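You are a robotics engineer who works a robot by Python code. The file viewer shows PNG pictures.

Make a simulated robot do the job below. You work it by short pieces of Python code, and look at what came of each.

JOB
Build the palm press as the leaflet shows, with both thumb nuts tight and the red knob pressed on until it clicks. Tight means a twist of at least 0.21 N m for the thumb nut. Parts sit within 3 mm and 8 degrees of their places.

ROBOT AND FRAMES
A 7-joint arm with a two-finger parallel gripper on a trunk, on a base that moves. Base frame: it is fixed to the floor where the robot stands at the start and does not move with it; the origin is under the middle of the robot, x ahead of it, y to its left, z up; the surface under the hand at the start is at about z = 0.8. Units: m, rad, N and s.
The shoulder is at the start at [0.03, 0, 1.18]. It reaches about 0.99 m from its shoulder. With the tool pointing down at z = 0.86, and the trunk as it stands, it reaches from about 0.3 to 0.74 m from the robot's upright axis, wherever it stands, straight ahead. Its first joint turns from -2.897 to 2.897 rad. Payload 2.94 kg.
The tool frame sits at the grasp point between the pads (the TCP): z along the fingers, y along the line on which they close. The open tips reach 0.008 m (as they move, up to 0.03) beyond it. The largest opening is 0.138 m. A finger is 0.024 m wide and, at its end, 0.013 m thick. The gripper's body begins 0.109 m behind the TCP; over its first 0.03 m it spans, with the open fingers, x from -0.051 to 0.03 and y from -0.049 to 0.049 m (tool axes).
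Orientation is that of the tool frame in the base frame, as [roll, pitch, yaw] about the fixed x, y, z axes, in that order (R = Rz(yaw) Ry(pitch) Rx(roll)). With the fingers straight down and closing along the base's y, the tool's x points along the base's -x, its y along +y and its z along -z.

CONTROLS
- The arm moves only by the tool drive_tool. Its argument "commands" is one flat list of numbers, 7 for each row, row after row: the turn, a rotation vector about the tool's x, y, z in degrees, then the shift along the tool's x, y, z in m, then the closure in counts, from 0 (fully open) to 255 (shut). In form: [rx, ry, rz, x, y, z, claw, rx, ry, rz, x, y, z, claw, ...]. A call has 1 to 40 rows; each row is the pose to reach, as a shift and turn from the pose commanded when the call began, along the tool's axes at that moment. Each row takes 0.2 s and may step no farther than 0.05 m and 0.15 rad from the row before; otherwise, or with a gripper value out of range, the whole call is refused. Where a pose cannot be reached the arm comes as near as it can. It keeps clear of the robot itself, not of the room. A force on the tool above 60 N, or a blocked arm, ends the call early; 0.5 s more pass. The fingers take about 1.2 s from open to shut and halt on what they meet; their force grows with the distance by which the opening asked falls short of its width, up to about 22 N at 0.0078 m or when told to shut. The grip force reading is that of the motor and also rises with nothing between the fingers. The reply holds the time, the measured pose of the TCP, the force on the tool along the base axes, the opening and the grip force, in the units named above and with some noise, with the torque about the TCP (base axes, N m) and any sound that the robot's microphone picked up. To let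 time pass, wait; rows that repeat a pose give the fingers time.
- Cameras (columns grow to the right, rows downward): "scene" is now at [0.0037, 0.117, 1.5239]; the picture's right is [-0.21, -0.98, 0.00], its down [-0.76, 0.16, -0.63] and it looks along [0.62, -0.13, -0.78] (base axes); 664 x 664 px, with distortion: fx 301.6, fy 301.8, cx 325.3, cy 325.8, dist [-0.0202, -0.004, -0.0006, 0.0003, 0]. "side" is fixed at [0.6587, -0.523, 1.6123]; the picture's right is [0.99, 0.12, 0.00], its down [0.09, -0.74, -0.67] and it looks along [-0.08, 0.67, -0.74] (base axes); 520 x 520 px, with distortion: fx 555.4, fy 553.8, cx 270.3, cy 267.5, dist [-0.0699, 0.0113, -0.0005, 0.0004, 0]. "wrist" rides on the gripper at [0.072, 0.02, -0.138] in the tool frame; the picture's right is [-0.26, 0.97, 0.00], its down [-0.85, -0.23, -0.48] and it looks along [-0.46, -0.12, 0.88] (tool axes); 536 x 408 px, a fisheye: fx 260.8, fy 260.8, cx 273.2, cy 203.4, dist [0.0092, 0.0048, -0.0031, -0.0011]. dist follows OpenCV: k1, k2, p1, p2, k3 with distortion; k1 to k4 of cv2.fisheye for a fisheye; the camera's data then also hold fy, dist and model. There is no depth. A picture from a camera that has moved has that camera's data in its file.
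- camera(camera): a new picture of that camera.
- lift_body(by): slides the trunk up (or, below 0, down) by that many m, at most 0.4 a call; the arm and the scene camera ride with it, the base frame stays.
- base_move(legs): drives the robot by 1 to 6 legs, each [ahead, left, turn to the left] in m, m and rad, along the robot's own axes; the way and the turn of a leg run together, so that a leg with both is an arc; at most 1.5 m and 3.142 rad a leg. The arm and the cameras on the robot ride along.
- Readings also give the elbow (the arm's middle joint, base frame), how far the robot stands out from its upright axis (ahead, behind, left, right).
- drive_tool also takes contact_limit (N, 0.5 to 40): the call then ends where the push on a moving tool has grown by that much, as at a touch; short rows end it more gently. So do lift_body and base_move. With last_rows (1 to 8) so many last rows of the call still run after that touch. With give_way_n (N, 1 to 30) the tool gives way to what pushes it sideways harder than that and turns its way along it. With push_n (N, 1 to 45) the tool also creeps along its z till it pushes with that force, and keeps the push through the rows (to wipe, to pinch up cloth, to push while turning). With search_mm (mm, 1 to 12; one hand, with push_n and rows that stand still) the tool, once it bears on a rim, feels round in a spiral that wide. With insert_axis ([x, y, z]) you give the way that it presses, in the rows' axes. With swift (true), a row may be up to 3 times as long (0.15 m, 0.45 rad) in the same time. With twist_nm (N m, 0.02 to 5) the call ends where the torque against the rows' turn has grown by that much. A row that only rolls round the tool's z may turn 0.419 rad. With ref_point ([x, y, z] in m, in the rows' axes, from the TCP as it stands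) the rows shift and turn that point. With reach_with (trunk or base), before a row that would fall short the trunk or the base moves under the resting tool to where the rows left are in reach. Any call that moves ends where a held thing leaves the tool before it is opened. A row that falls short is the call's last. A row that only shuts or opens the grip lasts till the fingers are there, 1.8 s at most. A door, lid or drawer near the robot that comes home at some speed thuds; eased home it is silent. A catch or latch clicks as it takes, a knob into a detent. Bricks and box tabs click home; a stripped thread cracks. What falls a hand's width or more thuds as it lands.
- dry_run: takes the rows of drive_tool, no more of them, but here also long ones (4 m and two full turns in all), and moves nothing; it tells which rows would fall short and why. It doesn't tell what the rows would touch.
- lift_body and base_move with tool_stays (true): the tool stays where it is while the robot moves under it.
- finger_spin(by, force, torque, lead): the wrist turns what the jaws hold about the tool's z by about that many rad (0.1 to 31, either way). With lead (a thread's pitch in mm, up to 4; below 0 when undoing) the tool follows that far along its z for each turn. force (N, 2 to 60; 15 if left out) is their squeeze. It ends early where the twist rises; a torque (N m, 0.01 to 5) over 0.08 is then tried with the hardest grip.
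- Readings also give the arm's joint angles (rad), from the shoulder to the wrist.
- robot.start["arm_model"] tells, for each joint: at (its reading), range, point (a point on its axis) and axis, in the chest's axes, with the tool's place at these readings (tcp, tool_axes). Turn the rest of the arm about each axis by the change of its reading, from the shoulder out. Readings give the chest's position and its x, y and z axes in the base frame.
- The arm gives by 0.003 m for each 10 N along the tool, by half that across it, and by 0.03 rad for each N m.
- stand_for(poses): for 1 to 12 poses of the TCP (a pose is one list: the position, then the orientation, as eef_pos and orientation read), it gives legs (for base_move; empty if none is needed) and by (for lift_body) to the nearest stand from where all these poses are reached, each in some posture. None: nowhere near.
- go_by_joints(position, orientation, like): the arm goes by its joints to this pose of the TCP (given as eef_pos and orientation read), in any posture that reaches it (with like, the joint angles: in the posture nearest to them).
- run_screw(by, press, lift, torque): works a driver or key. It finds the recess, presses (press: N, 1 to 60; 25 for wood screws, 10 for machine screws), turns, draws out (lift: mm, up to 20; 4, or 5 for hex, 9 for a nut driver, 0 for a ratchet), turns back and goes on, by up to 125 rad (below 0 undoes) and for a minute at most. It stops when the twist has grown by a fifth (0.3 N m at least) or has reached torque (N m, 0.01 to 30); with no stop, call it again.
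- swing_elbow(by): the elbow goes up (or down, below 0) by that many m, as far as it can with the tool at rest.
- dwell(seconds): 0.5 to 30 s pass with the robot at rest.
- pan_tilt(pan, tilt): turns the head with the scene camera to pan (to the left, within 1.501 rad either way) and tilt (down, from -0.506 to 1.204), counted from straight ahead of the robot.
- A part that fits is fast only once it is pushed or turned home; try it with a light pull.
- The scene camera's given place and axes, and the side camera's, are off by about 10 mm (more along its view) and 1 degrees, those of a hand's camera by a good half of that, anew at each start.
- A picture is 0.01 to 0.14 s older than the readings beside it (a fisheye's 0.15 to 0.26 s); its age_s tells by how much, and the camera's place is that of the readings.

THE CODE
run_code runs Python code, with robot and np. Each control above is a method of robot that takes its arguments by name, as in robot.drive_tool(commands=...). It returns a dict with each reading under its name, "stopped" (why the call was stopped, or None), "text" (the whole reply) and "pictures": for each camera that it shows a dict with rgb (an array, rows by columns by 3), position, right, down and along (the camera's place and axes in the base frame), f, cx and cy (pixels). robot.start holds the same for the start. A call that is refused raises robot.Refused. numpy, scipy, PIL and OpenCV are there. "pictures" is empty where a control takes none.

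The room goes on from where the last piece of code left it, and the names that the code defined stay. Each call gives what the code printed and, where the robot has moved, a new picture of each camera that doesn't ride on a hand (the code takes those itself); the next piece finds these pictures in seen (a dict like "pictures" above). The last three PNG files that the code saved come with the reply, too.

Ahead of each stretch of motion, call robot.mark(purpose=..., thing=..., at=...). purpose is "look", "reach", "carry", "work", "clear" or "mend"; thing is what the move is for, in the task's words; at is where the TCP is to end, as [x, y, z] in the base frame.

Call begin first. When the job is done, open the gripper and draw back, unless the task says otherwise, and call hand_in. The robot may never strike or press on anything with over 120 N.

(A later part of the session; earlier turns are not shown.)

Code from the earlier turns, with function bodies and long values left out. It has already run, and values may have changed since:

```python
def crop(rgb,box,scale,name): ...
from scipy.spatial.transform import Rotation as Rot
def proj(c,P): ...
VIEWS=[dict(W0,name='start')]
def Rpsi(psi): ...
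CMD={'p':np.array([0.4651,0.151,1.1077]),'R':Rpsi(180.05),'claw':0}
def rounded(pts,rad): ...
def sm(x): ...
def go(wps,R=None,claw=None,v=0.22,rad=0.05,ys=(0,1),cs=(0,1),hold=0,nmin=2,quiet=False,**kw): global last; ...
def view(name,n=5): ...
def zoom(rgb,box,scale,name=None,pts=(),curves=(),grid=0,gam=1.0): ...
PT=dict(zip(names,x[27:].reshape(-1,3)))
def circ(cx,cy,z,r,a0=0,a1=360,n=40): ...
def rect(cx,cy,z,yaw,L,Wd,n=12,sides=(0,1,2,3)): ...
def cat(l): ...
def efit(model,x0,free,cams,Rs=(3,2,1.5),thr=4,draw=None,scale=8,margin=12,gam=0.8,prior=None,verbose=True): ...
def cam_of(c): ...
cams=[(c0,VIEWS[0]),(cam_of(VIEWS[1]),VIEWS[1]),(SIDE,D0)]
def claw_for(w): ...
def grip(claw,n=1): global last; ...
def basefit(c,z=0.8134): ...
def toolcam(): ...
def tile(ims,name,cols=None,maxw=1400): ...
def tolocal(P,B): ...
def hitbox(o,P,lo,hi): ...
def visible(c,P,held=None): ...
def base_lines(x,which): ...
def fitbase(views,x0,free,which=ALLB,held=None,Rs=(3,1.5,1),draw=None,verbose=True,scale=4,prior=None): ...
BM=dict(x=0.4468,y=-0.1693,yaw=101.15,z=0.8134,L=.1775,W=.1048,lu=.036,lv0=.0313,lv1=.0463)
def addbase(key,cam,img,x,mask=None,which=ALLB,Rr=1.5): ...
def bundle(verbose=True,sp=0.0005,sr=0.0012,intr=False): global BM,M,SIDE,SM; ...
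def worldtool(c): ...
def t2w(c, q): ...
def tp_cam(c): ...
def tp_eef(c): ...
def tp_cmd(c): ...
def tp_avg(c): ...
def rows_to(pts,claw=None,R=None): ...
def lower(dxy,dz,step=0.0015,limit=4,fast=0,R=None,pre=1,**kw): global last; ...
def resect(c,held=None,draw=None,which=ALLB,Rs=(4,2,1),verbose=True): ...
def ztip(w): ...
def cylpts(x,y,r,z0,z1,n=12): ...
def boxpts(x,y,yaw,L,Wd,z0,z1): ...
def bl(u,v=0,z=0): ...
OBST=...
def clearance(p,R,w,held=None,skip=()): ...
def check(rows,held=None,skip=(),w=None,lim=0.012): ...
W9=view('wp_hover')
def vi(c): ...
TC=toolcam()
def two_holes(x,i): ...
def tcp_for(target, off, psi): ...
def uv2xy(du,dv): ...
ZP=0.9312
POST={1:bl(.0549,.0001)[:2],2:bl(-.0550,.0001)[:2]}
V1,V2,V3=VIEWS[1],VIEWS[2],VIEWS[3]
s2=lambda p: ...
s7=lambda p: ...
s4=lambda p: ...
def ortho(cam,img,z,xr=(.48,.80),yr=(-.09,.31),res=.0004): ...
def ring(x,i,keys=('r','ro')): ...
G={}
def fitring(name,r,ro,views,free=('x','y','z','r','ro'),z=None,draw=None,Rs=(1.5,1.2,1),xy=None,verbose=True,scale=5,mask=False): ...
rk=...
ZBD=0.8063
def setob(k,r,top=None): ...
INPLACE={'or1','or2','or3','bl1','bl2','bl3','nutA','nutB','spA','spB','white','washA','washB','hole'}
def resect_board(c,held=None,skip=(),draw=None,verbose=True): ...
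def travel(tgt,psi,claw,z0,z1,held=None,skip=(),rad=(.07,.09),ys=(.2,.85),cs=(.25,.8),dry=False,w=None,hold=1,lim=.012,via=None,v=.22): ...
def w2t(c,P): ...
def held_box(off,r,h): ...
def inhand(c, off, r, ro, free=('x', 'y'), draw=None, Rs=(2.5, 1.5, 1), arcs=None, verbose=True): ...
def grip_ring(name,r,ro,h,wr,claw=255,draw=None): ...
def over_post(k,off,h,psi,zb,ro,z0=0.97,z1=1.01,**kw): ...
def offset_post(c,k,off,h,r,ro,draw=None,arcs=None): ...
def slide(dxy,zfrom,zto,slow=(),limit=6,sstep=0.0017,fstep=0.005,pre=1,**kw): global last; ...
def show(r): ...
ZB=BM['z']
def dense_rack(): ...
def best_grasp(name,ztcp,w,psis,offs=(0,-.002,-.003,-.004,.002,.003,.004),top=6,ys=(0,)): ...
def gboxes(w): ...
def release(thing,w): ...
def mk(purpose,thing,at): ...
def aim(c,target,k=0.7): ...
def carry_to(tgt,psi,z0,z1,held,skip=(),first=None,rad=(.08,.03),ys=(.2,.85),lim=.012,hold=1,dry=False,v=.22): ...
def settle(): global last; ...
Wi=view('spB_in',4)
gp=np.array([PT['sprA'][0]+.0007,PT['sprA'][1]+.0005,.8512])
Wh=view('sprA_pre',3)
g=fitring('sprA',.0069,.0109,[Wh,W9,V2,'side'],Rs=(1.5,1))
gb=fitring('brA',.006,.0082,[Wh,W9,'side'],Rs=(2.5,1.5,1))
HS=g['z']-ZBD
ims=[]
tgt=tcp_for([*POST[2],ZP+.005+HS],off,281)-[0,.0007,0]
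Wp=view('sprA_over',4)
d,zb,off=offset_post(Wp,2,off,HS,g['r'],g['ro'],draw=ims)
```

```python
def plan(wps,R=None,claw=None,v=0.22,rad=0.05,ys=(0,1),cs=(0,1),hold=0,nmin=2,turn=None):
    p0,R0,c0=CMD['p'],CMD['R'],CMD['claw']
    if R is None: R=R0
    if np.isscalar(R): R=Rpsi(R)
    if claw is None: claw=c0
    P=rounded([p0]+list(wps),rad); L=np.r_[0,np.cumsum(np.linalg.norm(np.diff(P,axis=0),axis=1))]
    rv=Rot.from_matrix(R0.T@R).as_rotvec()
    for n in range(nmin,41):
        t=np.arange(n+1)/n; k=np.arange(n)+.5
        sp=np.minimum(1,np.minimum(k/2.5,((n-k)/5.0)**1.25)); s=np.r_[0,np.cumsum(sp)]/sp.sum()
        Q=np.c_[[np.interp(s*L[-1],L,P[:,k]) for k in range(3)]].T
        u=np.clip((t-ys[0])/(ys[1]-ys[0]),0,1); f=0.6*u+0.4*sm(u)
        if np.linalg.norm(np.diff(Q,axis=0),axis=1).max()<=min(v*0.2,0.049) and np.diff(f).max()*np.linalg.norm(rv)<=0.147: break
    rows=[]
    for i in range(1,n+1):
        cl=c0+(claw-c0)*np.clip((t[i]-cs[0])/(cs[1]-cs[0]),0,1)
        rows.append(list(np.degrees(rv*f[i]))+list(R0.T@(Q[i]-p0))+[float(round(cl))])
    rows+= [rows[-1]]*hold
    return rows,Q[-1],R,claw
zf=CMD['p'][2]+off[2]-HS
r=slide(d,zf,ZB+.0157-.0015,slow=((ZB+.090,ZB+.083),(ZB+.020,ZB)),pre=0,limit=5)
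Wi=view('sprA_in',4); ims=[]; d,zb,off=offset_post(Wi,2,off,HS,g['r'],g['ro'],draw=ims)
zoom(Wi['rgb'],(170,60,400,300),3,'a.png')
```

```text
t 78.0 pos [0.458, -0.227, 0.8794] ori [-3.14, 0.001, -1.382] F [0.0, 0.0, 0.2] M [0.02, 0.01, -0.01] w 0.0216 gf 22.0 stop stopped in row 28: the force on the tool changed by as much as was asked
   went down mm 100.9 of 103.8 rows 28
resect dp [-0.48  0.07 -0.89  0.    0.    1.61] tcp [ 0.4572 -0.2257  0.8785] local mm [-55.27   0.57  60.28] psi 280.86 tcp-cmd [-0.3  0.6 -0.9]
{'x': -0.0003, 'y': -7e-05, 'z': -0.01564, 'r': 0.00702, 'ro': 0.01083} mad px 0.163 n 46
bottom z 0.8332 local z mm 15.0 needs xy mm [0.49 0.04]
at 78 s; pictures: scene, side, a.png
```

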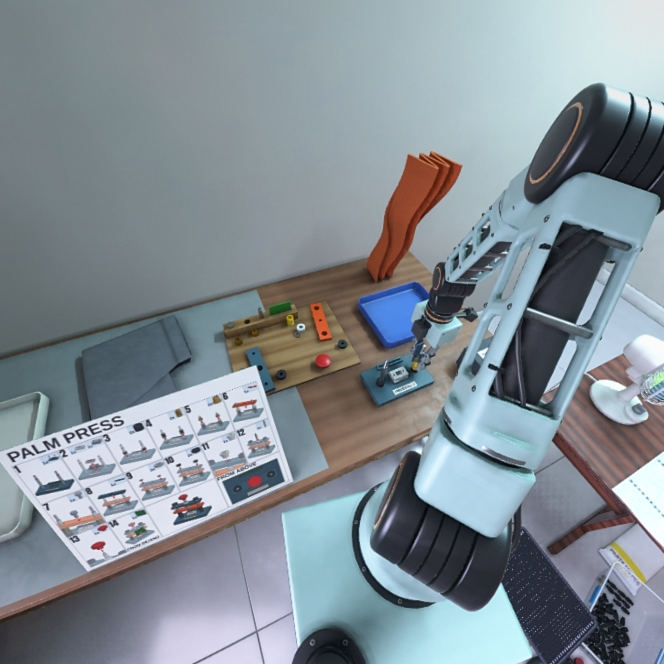

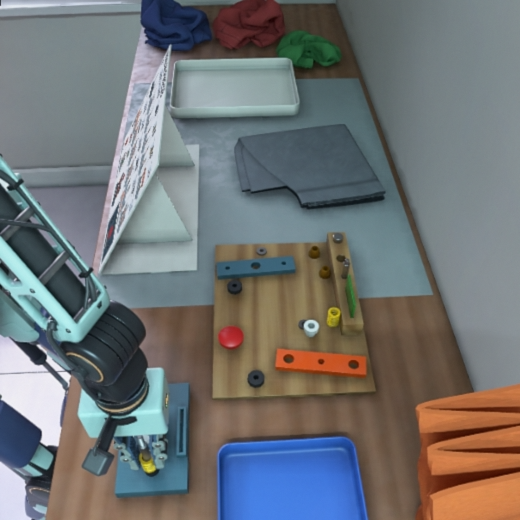

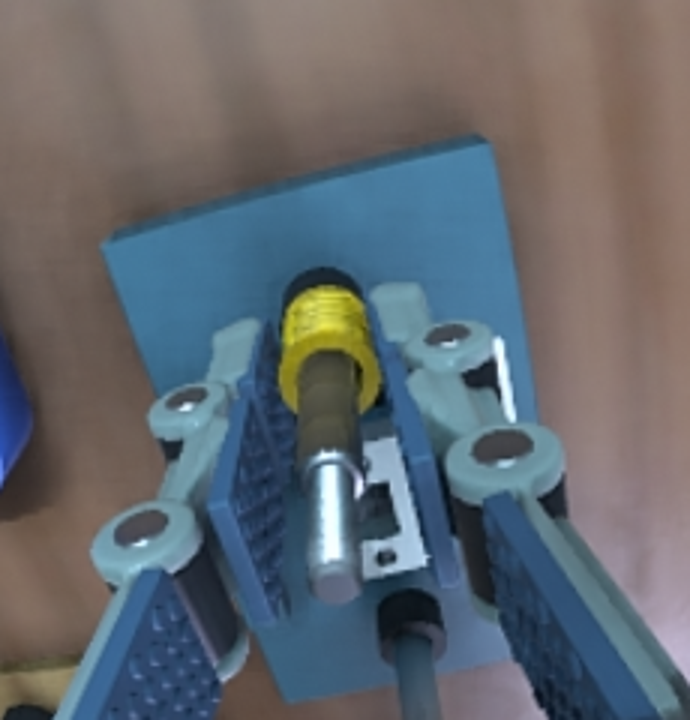

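```python
CMD['p'][2]=0.8784
OBST['sp2']=cylpts(*POST[2],.011,ZB,ZB+.046)
release('yellow spring',.031)
gp=tcp_for([*PT['sprB'][:2],.8525],[-.0045,0,0],189.4)
mk('reach','yellow spring',gp)
r=travel([gp[0],gp[1],0.882],189.4,claw_for(.032),1.04,0.99,rad=(.06,.08),skip=('sp2',),ys=(.25,.85))
Wh=view('sprB_hover',4); resect_board(Wh)
g=fitring('sprB',.0069,.0109,[Wh,W9,'side'],Rs=(2.5,1.5,1)); PT['sprB']=np.array([g['x'],g['y'],g['z']])
print('in tool',np.round(w2t(Wh,PT['sprB'])*1e3,1))
crop(Wh['rgb'],(0,0,536,408),2,'a.png')
```

```text
t 78.5 pos [0.4579, -0.2269, 0.8794] ori [-3.14, 0.001, -1.382] F [-0.4, 0.0, 0.2] M [-0.04, 0.01, 0.03] w 0.0308 gf 0.1 stop None
  >> mean force: [-0.34, 0.01, -0.09]
near: {'post2': (np.float64(9.2), 0.0)} rows 22
t 83.4 pos [0.7075, 0.0865, 0.8829] ori [3.137, -0.001, -2.976] F [0.8, -0.1, 0.6] M [-0.01, -0.02, -0.05] w 0.0314 gf 0.0 stop None
   n 23 meas-cmd mm [1.2 0.7 0.9] rot mrad [4.4 1.7 1.5]
board resect dp [-1.8 -0.2  0.2  0.2 -0.2 -0.6] tcp [0.7053 0.0859 0.8833] tcp-cmd [-1.   0.1  1.3] {'or2': 0.09, 'white': 0.09, 'nutB': 0.06, 'or1': 0.06, 'hole': 0.06, 'bl3': 0.08, 'washB': 0.14}
sprB {'x': 0.71065, 'y': 0.08656, 'z': 0.83639, 'r': 0.00695, 'ro': 0.01076} mad px 0.174 n 208
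in tool [ -5.4   0.4 -46.9]
at 83 s; pictures: scene, side, a.png
```

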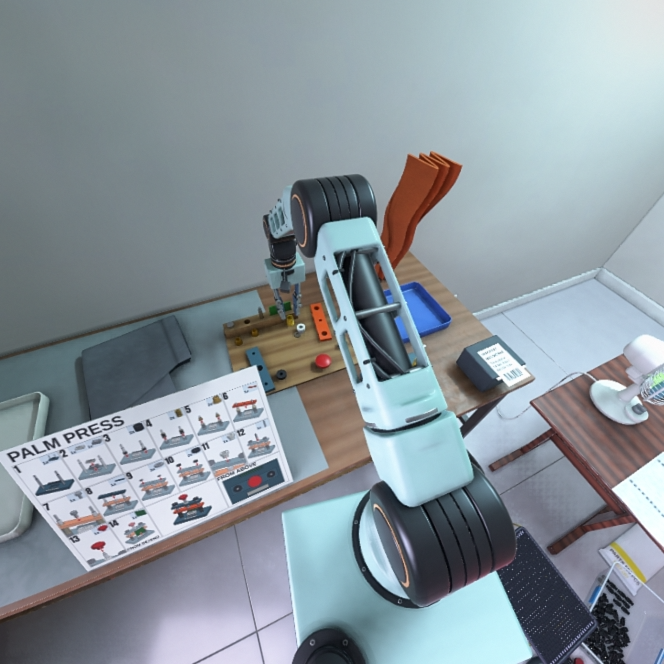

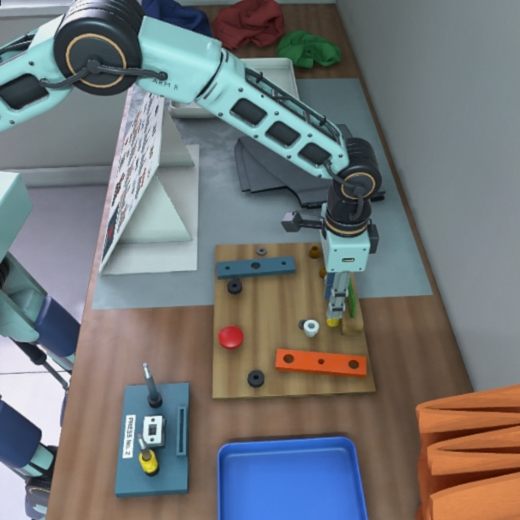

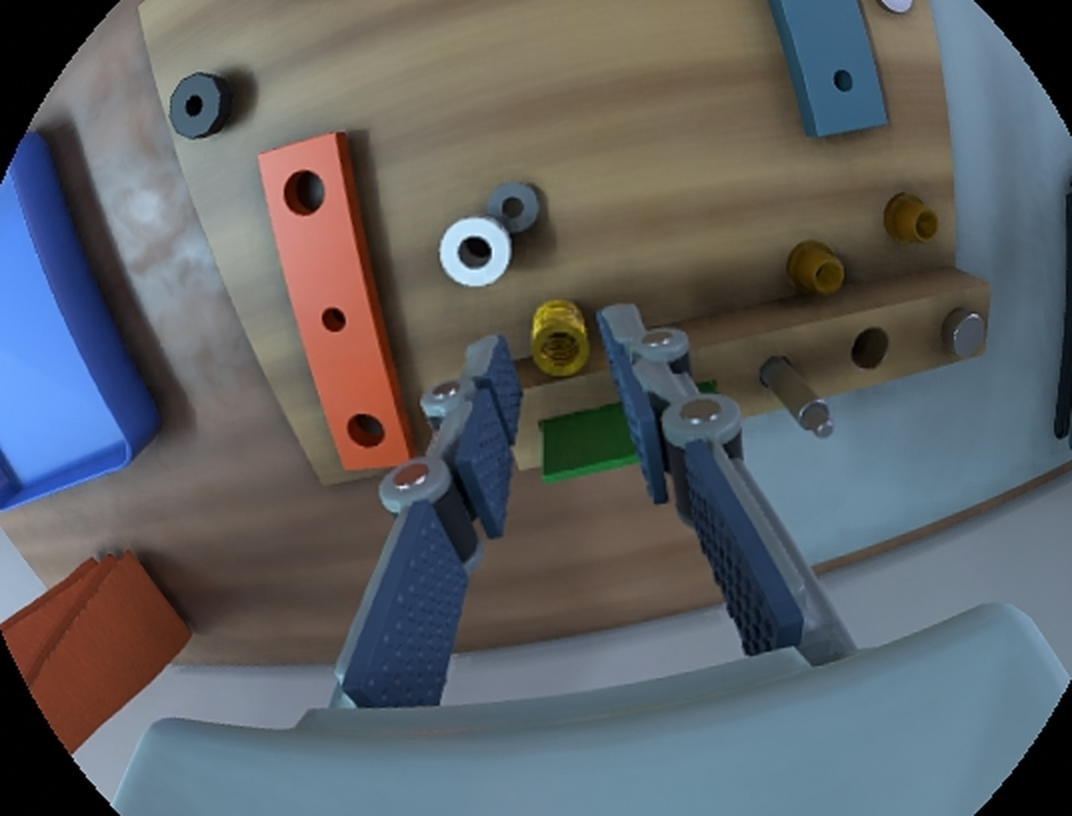

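```python
VS=Wh
r=go([aim(Wh,gp,0.5)],v=0.07)
ims=[]
HS=PT['sprB'][2]-ZBD
off=grip_ring('sprB',.007,.0108,HS,(.018,.025),draw=ims)
mk('carry','yellow spring',[*POST[1],0.88])
tgt=tcp_for([*POST[1],ZP+.006+HS],off,191)
r=carry_to(tgt,191,0.99,1.03,held_box(off,.011,HS),skip=('post1',),hold=1,rad=(.1,.035),first=np.array([-.003,-.0005,.002]))
Wp=view('sprB_over',4); d,zb,off=offset_post(Wp,1,off,HS,.007,.0108,draw=ims)
x=fitbase([Wp],BM,['x','y','z','yaw'],held=held_box(off,.011,HS),draw=ims,Rs=(1.5,1),scale=3)
tile(ims,'a.png'); crop(Wp['rgb'],(0,0,536,408),2,'b.png')
```

```text
t 84.3 pos [0.7083, 0.086, 0.8533] ori [3.137, -0.001, -2.976] F [-1.1, 0.1, 0.1] M [0.02, 0.02, -0.01] w 0.0314 gf 0.0 stop None
   n 3 meas-cmd mm [1.5 0.3 1.4] rot mrad [4.4 1.7 1.5]
t 85.1 pos [0.7073, 0.0851, 0.8525] ori [3.137, -0.001, -2.976] F [0.8, -0.4, -0.8] M [-0.01, -0.02, 0.01] w 0.02 gf 21.6 stop None
  >> mean force: [0.26, -0.31, 0.11]
board resect dp [-0.   0.8 -0.3 -0.5 -0.2  0.7] tcp [0.7067 0.0865 0.8524] tcp-cmd [-0.1  0.8  0.6] {'or2': 0.18, 'white': 0.08, 'nutB': 0.13, 'or1': 0.14, 'hole': 0.02, 'bl3': 0.11, 'washB': 0.24}
expected in hand [ -3.95   0.68 -16.01]
{'x': -0.00428, 'y': 0.00011, 'z': -0.01601, 'r': 0.007, 'ro': 0.0108} mad px 0.161 n 63
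near: {'white': (np.float64(10.1), 1.0), 'rack': (np.float64(0.0), 0.0)} rows 17
t 89.0 pos [0.432, -0.1189, 0.9854] ori [-3.14, 0.0, -2.948] F [0.8, -0.5, 0.6] M [-0.03, -0.03, 0.02] w 0.02 gf 21.8 stop None
resect dp [ 1.    0.62  0.61  0.    0.   -2.28] tcp [ 0.4315 -0.1183  0.9846] local mm [ 54.96   5.21 166.37] psi 190.93 tcp-cmd [-0.8 -0.2  1.3]
{'x': -0.00511, 'y': -2e-05, 'z': -0.01601, 'r': 0.007, 'ro': 0.0108} mad px 0.18 n 64
bottom z 0.9385 local z mm 120.3 needs xy mm [0.04 0.01]
{'x': 0.44715, 'y': -0.17129, 'z': 0.8182, 'yaw': 101.02, 'L': 0.17511, 'W': 0.10283, 'lu': 0.03529, 'lv0': 0.03064, 'lv1': 0.04501} mad px 0.13 n 125
at 89 s; pictures: scene, side, a.png, b.png
```

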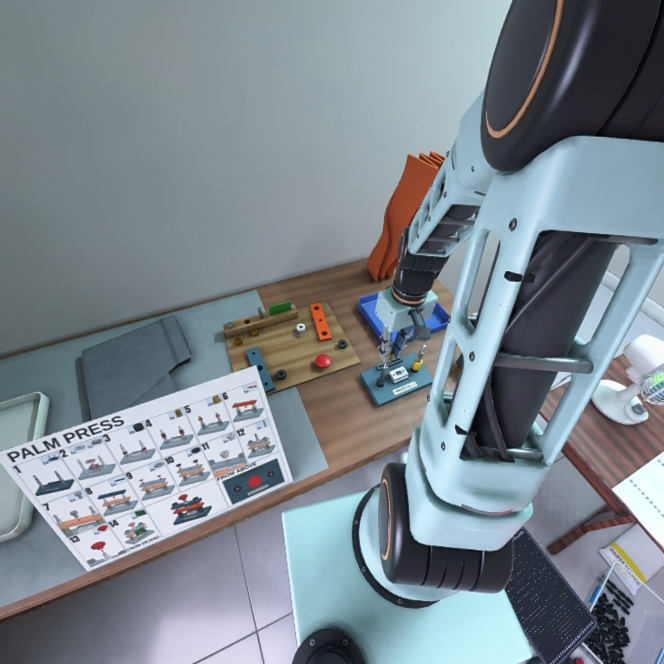

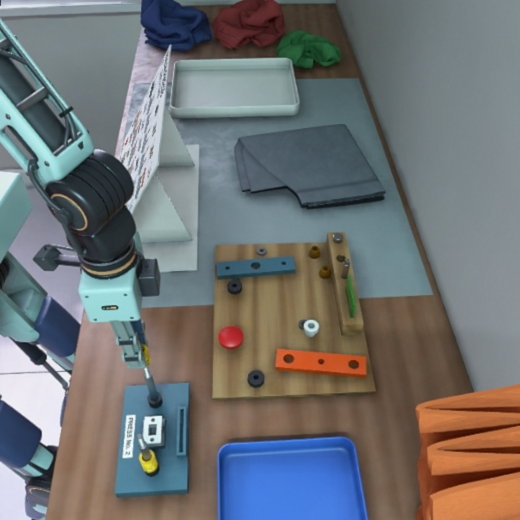

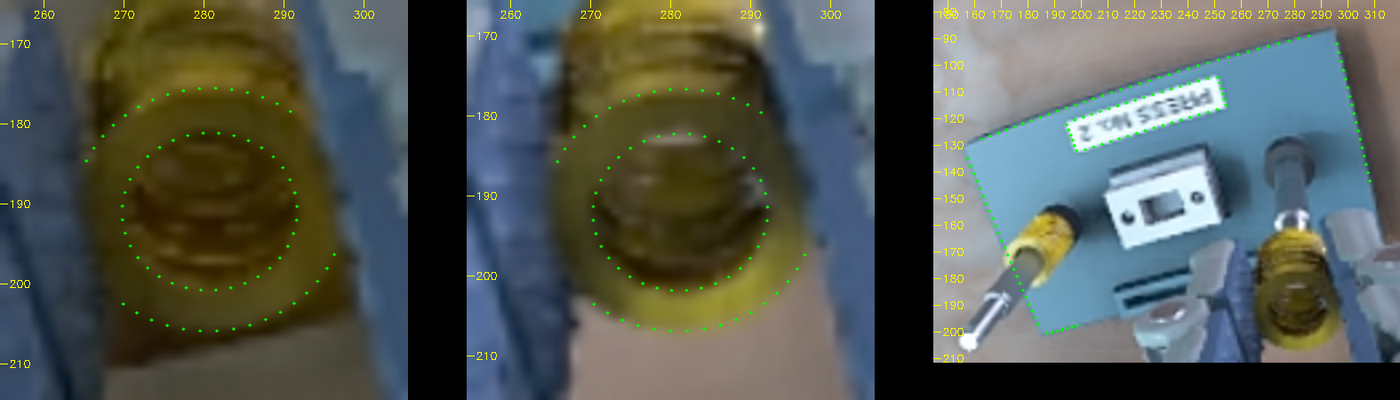

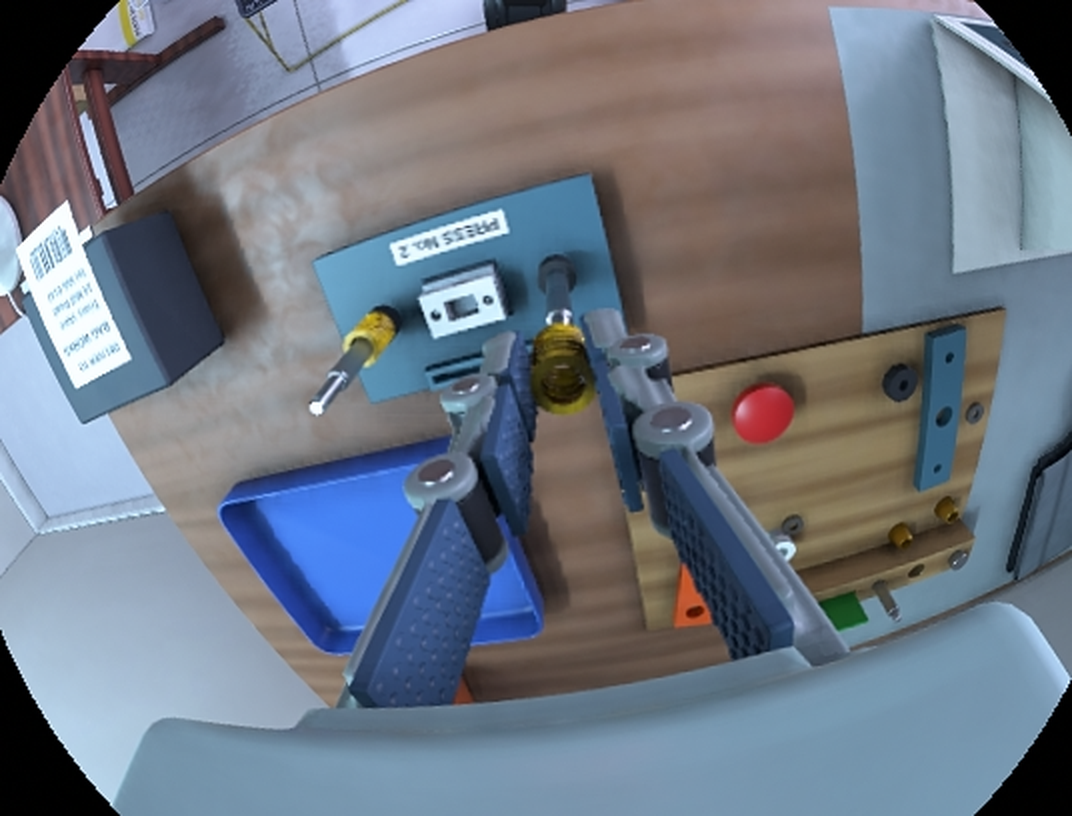

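```python
Wg=[c for c in VIEWS if c['name']=='sprB_grip'][0]
def cylcur(o,r,h,cam=None): return [proj(cam or TC,circ(o[0],o[1],z,r,0,358)[0]) for z in(o[2],o[2]-h)]
o=np.array([-.0043,0,-.016])
tile([zoom(c['rgb'],(255,145,305,215),11,curves=cylcur(o,.0108,HS),gam=.7,grid=10) for c in (Wg,Wp)],'a.png')
```

```text
at 89 s; pictures: a.png
```

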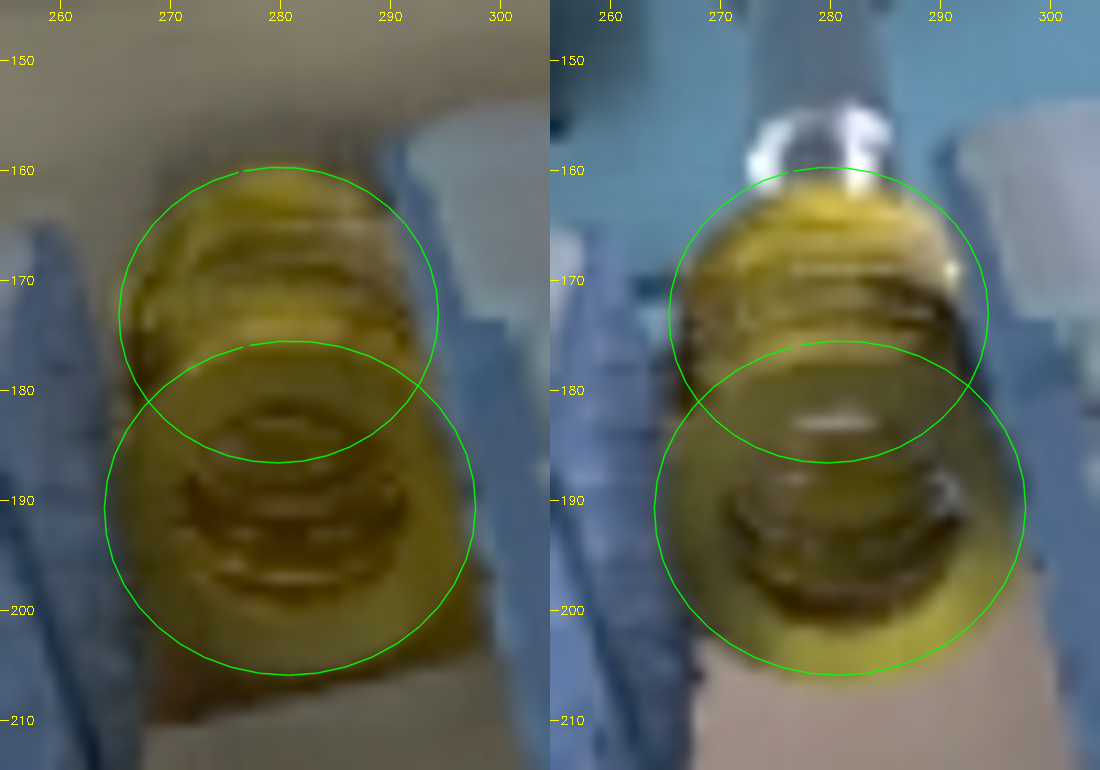

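```python
zf=CMD['p'][2]+off[2]-HS
r=slide(d+[-.0002,0],zf,ZB+.0157-.0015,slow=((ZB+.090,ZB+.083),(ZB+.020,ZB)),pre=0,limit=5)
Wi=view('sprB_in',4); ims=[]; d,zb,off=offset_post(Wi,1,off,HS,.007,.0108,draw=ims)
zoom(Wi['rgb'],(100,60,400,300),3,'a.png')
OBST['sp1']=cylpts(*POST[1],.011,ZB,ZB+.046)
# bushings, from the view taken over spring B
WA=[c for c in VIEWS if c['name']=='sprA_pre'][0]
def bush(x,i):
    cam=cams[i][0]; a=np.degrees(np.arctan2(cam['position'][1]-x['y'],cam['position'][0]-x['x']))
    return cat([circ(x['x'],x['y'],x['z'],x['r'],n=24),circ(x['x'],x['y'],x['z'],x['ro'],a+100,a+260,n=12),circ(x['x'],x['y'],x['zb'],x['rf'],a-75,a+75,n=16)])
ims=[]
for k,vs in(('brA',[VS,WA,W9]),('brB',[VS,V3,V2,W9])):
    cams=[(cam_of(c),c) for c in vs]
    G[k]=efit(bush,dict(x=PT[k][0],y=PT[k][1],z=.824,zb=ZBD,r=.0062,ro=.0083,rf=.012),['x','y','z','r','ro','rf'],cams,Rs=(2,1.3,1),draw=ims,scale=6,margin=6,thr=2.5,gam=.6)
tile(ims,'b.png',4)
```

```text
t 95.0 pos [0.4317, -0.1177, 0.8785] ori [3.141, 0.0, -2.948] F [0.1, 1.3, -0.8] M [-0.02, 0.02, 0.01] w 0.02 gf 22.3 stop None
   went down mm 106.9 of 104.8 rows 28
resect dp [ 0.04 -0.77  1.26  0.    0.   -2.39] tcp [ 0.4321 -0.1189  0.8801] local mm [54.26  4.73 61.91] psi 190.98 tcp-cmd [-0.  -0.8  1.6]
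{'x': -0.00517, 'y': 0.00014, 'z': -0.01601, 'r': 0.007, 'ro': 0.0108} mad px 0.257 n 45
bottom z 0.834 local z mm 15.8 needs xy mm [-0.7   0.69]
{'x': 0.66718, 'y': 0.25139, 'z': 0.82452, 'zb': 0.8063, 'r': 0.00635, 'ro': 0.00641, 'rf': 0.01188} mad px 0.174 n 156
{'x': 0.6914, 'y': 0.20078, 'z': 0.82454, 'zb': 0.8063, 'r': 0.00683, 'ro': 0.00699, 'rf': 0.01221} mad px 0.177 n 197
at 95 s; pictures: scene, side, a.png, b.png
```

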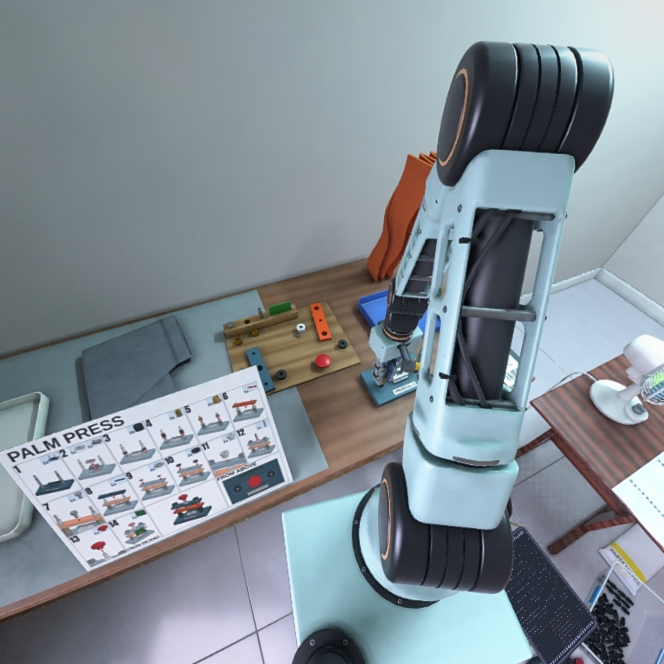

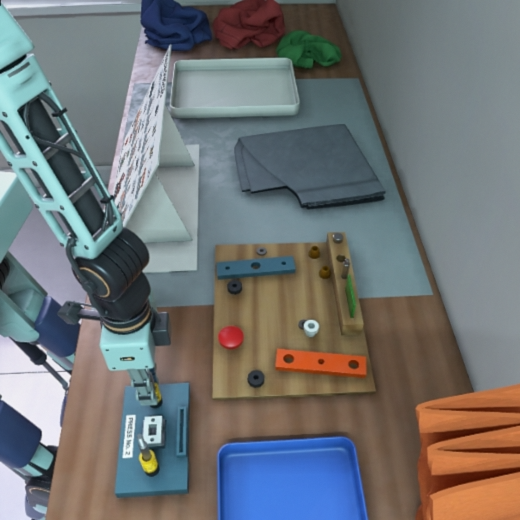

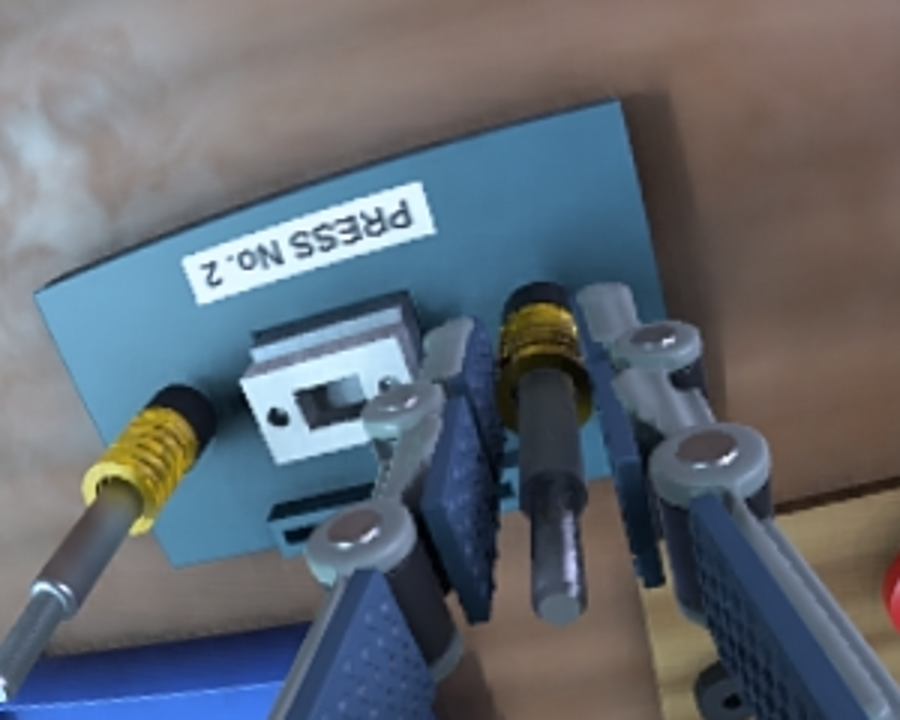

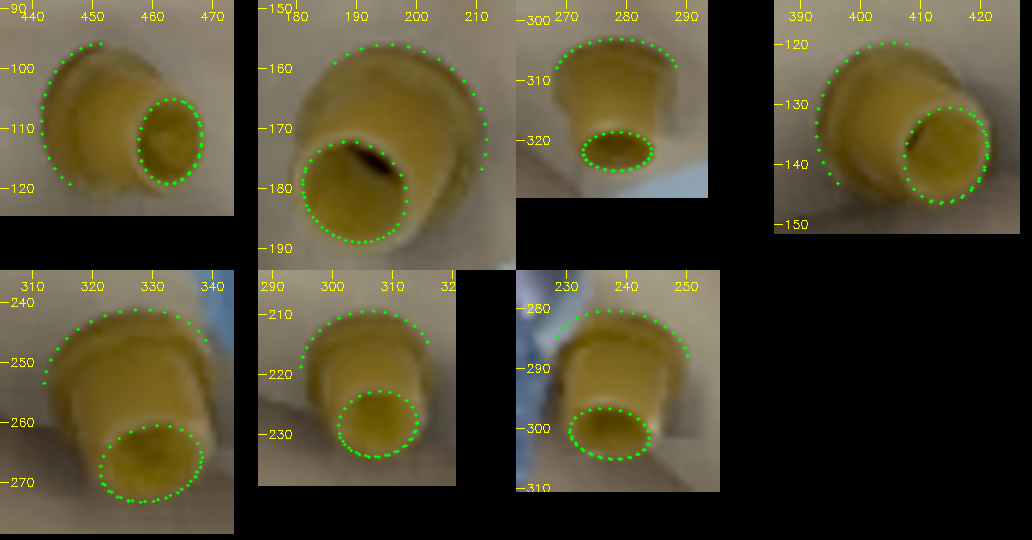

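```python
PT['brA']=np.array([.6672,.2514,.8245]); PT['brB']=np.array([.6912,.2009,.8245])
for k in('brA','brB'): OBST[k]=np.vstack([cylpts(*PT[k][:2],.012,ZBD,ZBD+.004,n=20),cylpts(*PT[k][:2],.0088,ZBD,PT[k][2],n=20)])
release('yellow spring',.031)
gp=np.array([PT['brA'][0]+.0005,PT['brA'][1]+.0003,.8435])
mk('reach','brass bushing',gp)
r=travel(gp,189.4,claw_for(.030),1.04,0.99,rad=(.06,.08),skip=('sp1',))
Wh=view('brA_pre',4); resect_board(Wh)
cams=[(cam_of(Wh),Wh)]; ims=[]
g=efit(bush,dict(G['brA'],ro=.0075,r=.0064),['x','y'],cams,Rs=(2,1.3,1),draw=ims,scale=9,margin=6,thr=2.5,gam=.6)
print('in tool',np.round(w2t(Wh,PT['brA'])*1e3,1))
tile(ims+[zoom(Wh['rgb'],(160,60,400,290),3,gam=.8)],'a.png')
```

```text
t 95.6 pos [0.4318, -0.1177, 0.8785] ori [-3.14, 0.0, -2.948] F [0.1, -1.2, 0.4] M [-0.02, 0.03, 0.02] w 0.0302 gf 0.1 stop None
  >> mean force: [-0.17, -0.12, -0.31]
near: {'post1': (np.float64(9.4), 0.0), 'brA': (np.float64(4.3), 20.0)} rows 20
t 100.0 pos [0.6666, 0.2515, 0.844] ori [3.14, 0.001, -2.976] F [0.3, -0.1, -0.1] M [-0.01, -0.01, 0.01] w 0.0302 gf 0.1 stop None
   n 21 meas-cmd mm [-1.1 -0.2  0.5] rot mrad [ 1.7 -0.7  1.5]
board resect dp [-0.1  1.3  0.  -0.5 -0.1  0.6] tcp [0.6662 0.2531 0.8445] tcp-cmd [-1.5  1.4  1. ] {'white': 0.29, 'washA': 0.15, 'bl2': 0.09, 'bl3': 0.15, 'washB': 0.22}
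{'x': 0.66698, 'y': 0.25165, 'z': 0.82452, 'zb': 0.8063, 'r': 0.0064, 'ro': 0.0075, 'rf': 0.01188} mad px 0.183 n 50
in tool [ -0.7   1.9 -20. ]
at 100 s; pictures: scene, side, a.png
```

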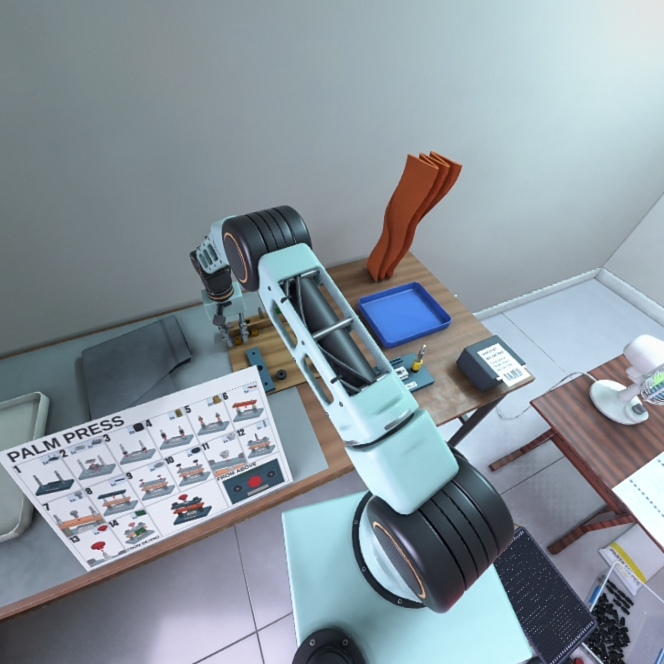

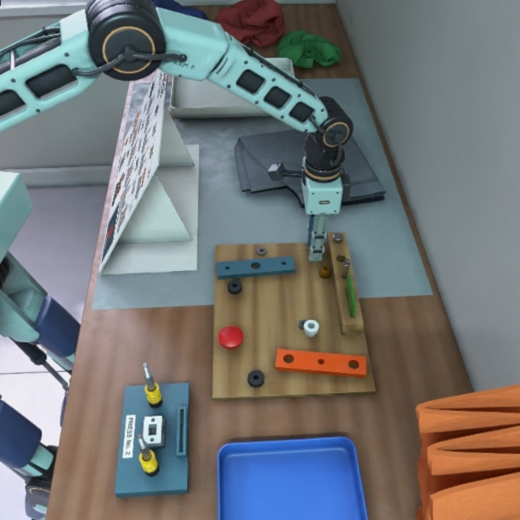

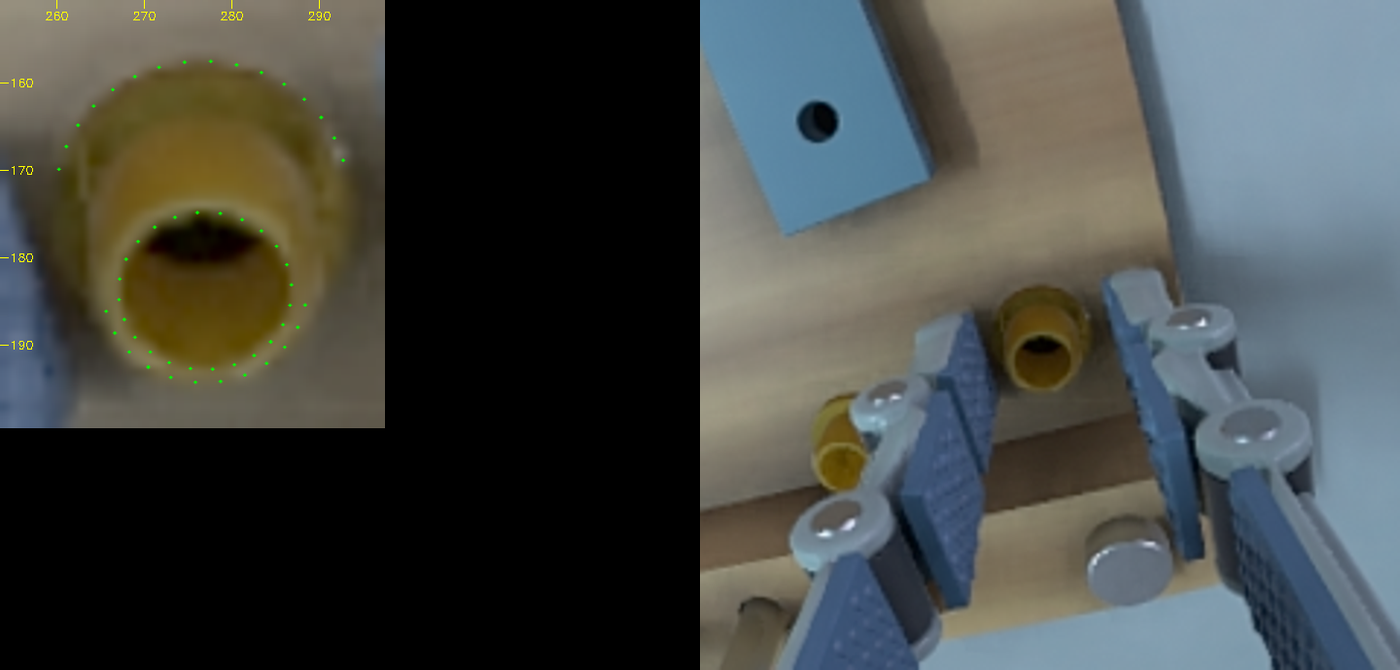

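```python
def grip_ring(name,r,ro,h,wr,claw=255,draw=None,rbox=None):
    r_=grip(claw); c=view(name+'_grip',4)
    assert wr[0]<r_['grip_width']<wr[1],'unexpected width'
    INPLACE.discard(name); OBST.pop(name,None)
    off=np.array([0,0,PT[name][2]-CMD['p'][2]]); resect_board(c,held=held_box(off,rbox or ro,h))
    off=w2t(c,PT[name]); print('expected in hand',np.round(off*1e3,2)); off[1]=0
    return inhand(c,off,r,ro,draw=draw)
def offset_post(c,k,off,h,r,ro,draw=None,arcs=None,rbox=None):
    resect(c,held_box(off,rbox or ro,h)); o2=inhand(c,off,r,ro,draw=draw,Rs=(1.5,1),arcs=arcs)
    b=t2w(c,o2-[0,0,h])[0]; d=POST[k]-b[:2]
    print('bottom z',round(b[2],4),'local z mm',round((b[2]-BM['z'])*1e3,1),'needs xy mm',np.round(d*1e3,2)); return d,b[2],o2
HB=.0182; ims=[]
off=grip_ring('brA',.0064,None,HB,(.014,.021),draw=ims,rbox=.012)
mk('carry','brass bushing',[*POST[2],0.902])
tgt=tcp_for([*POST[2],ZP+.006+HB],off,191)
r=carry_to(tgt,191,0.99,1.025,held_box(off,.012,HB),skip=('post2',),hold=1,rad=(.1,.035))
Wp=view('brA_over',4); d,zb,off=offset_post(Wp,2,off,HB,.0064,None,draw=ims,rbox=.012)
tile(ims+[zoom(Wp['rgb'],(200,60,440,280),2.5)],'a.png')
```

```text
t 100.7 pos [0.6666, 0.2515, 0.844] ori [3.14, 0.001, -2.976] F [0.6, -0.2, 0.4] M [0.01, 0.02, 0.0] w 0.0177 gf 21.7 stop None
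  >> mean force: [-0.14, 0.22, -0.09]
board resect dp [-0.2  0.7 -0.4 -0.6 -0.3  0.8] tcp [0.6661 0.2525 0.844 ] tcp-cmd [-1.6  0.8  0.5] {'white': 0.24, 'washA': 0.22, 'bl2': 0.1, 'bl3': 0.18, 'washB': 0.22}
expected in hand [ -0.87   1.26 -19.52]
{'x': -0.00069, 'y': -0.00025, 'z': -0.01952, 'r': 0.0064, 'ro': 0.0} mad px 0.145 n 31
near: {} rows 20
t 105.0 pos [0.4574, -0.2261, 0.9748] ori [3.14, -0.002, -2.951] F [0.1, 0.3, 0.6] M [0.0, -0.03, 0.0] w 0.0177 gf 21.5 stop None
resect dp [ 0.12  0.04  0.65  0.    0.   -1.14] tcp [ 0.4572 -0.2256  0.9758] local mm [-55.2    0.51 157.59] psi 190.82 tcp-cmd [0.3 0.1 0.9]
{'x': -0.00054, 'y': -6e-05, 'z': -0.01952, 'r': 0.0064, 'ro': 0.0} mad px 0.177 n 30
bottom z 0.9381 local z mm 119.9 needs xy mm [-0.1   0.09]
at 105 s; pictures: scene, side, a.png
```

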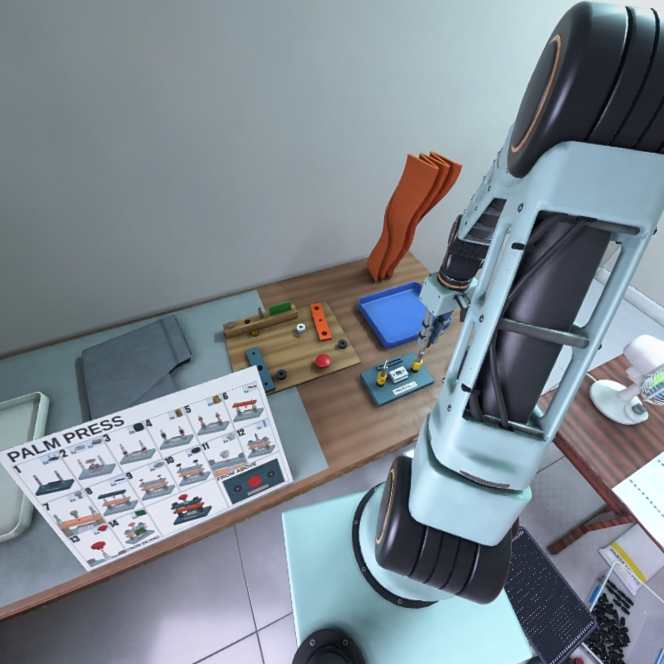

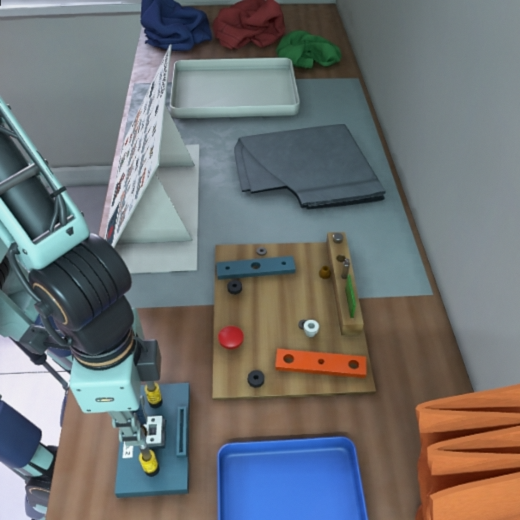

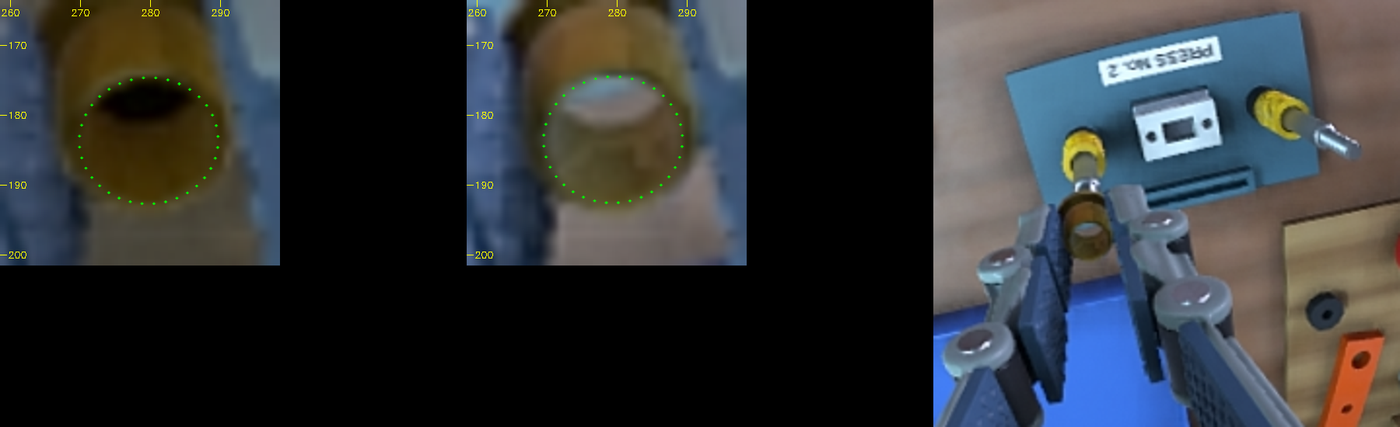

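```python
zf=CMD['p'][2]+off[2]-HB+.0005
r=slide(d,zf,ZB+.0455-.002,slow=((ZB+.090,ZB+.082),(ZB+.050,ZB)),pre=0,limit=5)
Wi=view('brA_in',4); ims=[]; d,zb,off=offset_post(Wi,2,off,HB,.0064,None,draw=ims,rbox=.012)
zoom(Wi['rgb'],(190,60,490,300),3,'a.png')
```

```text
t 110.2 pos [0.4564, -0.2262, 0.9027] ori [3.14, -0.002, -2.951] F [0.9, 0.5, 0.5] M [-0.02, 0.01, -0.01] w 0.0175 gf 22.3 stop stopped in row 22: the force on the tool changed by as much as was asked
   went down mm 72.1 of 76.0 rows 22
resect dp [ 0.82  0.55 -0.65  0.    0.   -0.23] tcp [ 0.4569 -0.2255  0.9015] local mm [-55.09   0.82  83.31] psi 190.9 tcp-cmd [ 0.   0.1 -1.2]
{'x': -0.00073, 'y': -0.00014, 'z': -0.01952, 'r': 0.0064, 'ro': 0.0} mad px 0.1 n 30
bottom z 0.8638 local z mm 45.6 needs xy mm [ 0.08 -0.09]
at 110 s; pictures: scene, side, a.png
```

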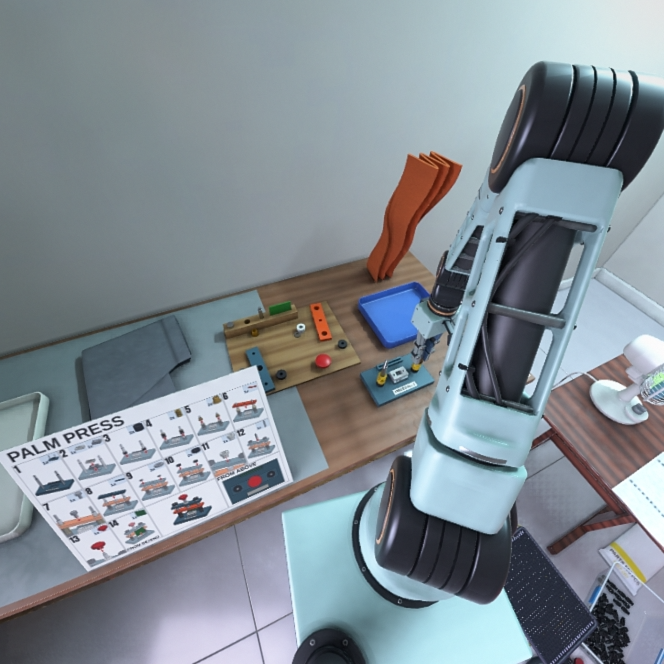

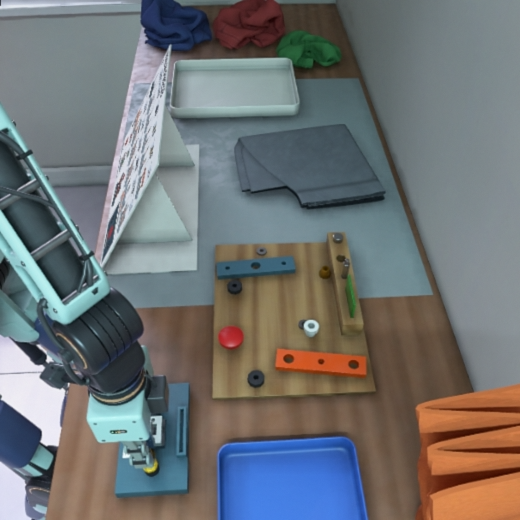

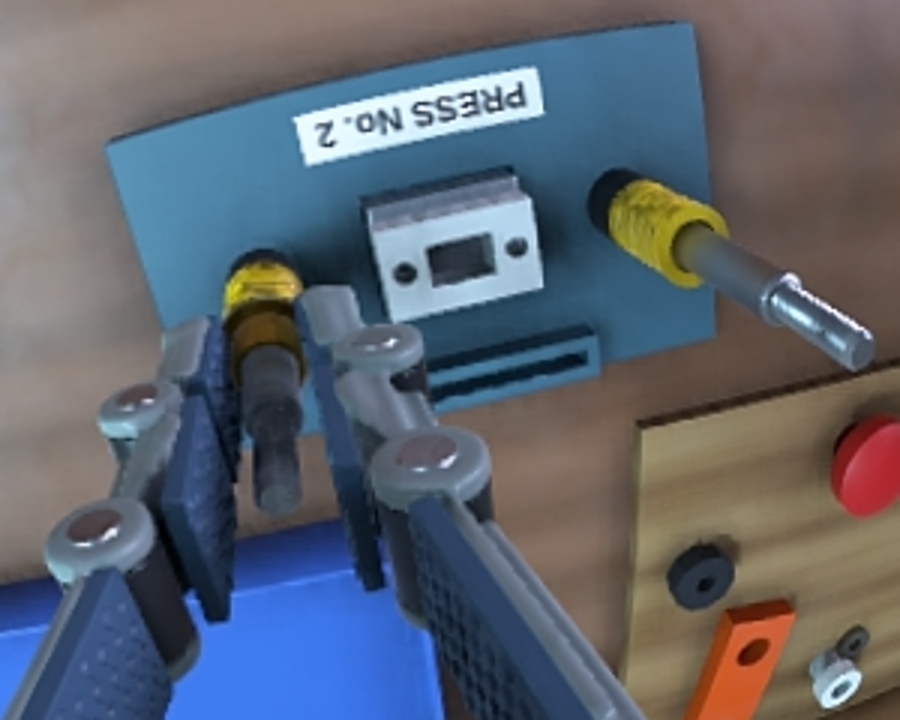

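```python
CMD['p'][2]=0.9012
OBST['sp2']=np.vstack([cylpts(*POST[2],.012,ZB,ZB+.050),cylpts(*POST[2],.009,ZB+.05,ZB+.064)])
release('brass bushing',.028)
gp=tcp_for([*PT['brB'][:2],.8440],[-.0033,0,0],189.4)
mk('reach','brass bushing',gp)
r=travel([gp[0],gp[1],0.878],189.4,claw_for(.028),1.04,0.99,rad=(.06,.08),skip=('sp2',))
Wh=view('brB_hover',4); resect_board(Wh)
cams=[(cam_of(Wh),Wh)]; ims=[]
g=efit(bush,dict(G['brB'],ro=.0075,r=.0064),['x','y'],cams,Rs=(2,1.3,1),draw=ims,scale=9,margin=6,thr=2.5,gam=.6)
print('in tool',np.round(w2t(Wh,PT['brB'])*1e3,1))
tile(ims+[zoom(Wh['rgb'],(160,60,400,290),3,gam=.8,curves=[proj(cam_of(Wh),rect(rk['x'],rk['y'],rk['z'],rk['yaw'],rk['L'],rk['W'],sides=(1,),n=30)[0])])],'a.png')
```

```text
t 110.7 pos [0.4562, -0.2262, 0.9026] ori [3.14, -0.002, -2.951] F [-0.3, -0.3, 0.0] M [0.02, 0.0, -0.01] w 0.0283 gf 0.2 stop None
  >> mean force: [0.16, 0.23, 0.04]
near: {'post2': (np.float64(8.0), 0.0), 'rack': (np.float64(9.9), 20.0)} rows 20
t 115.0 pos [0.6873, 0.2003, 0.8809] ori [3.14, 0.001, -2.981] F [0.4, 0.1, -0.2] M [-0.03, -0.01, -0.04] w 0.0283 gf 0.0 stop None
   n 21 meas-cmd mm [-0.6 -0.1  2.9] rot mrad [ 1.7 -0.7 -3.5]
board resect dp [-0.7 -0.2  0.9 -0.1  0.2  0.7] tcp [0.6859 0.1997 0.8811] tcp-cmd [-2.1 -0.6  3.1] {'or2': 0.04, 'white': 0.16, 'or1': 0.04, 'or3': 0.09, 'bl3': 0.04, 'washB': 0.26}
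{'x': 0.69132, 'y': 0.20098, 'z': 0.82454, 'zb': 0.8063, 'r': 0.0064, 'ro': 0.0075, 'rf': 0.01221} mad px 0.238 n 49
in tool [ -5.5  -0.2 -56.6]
at 115 s; pictures: scene, side, a.png
```

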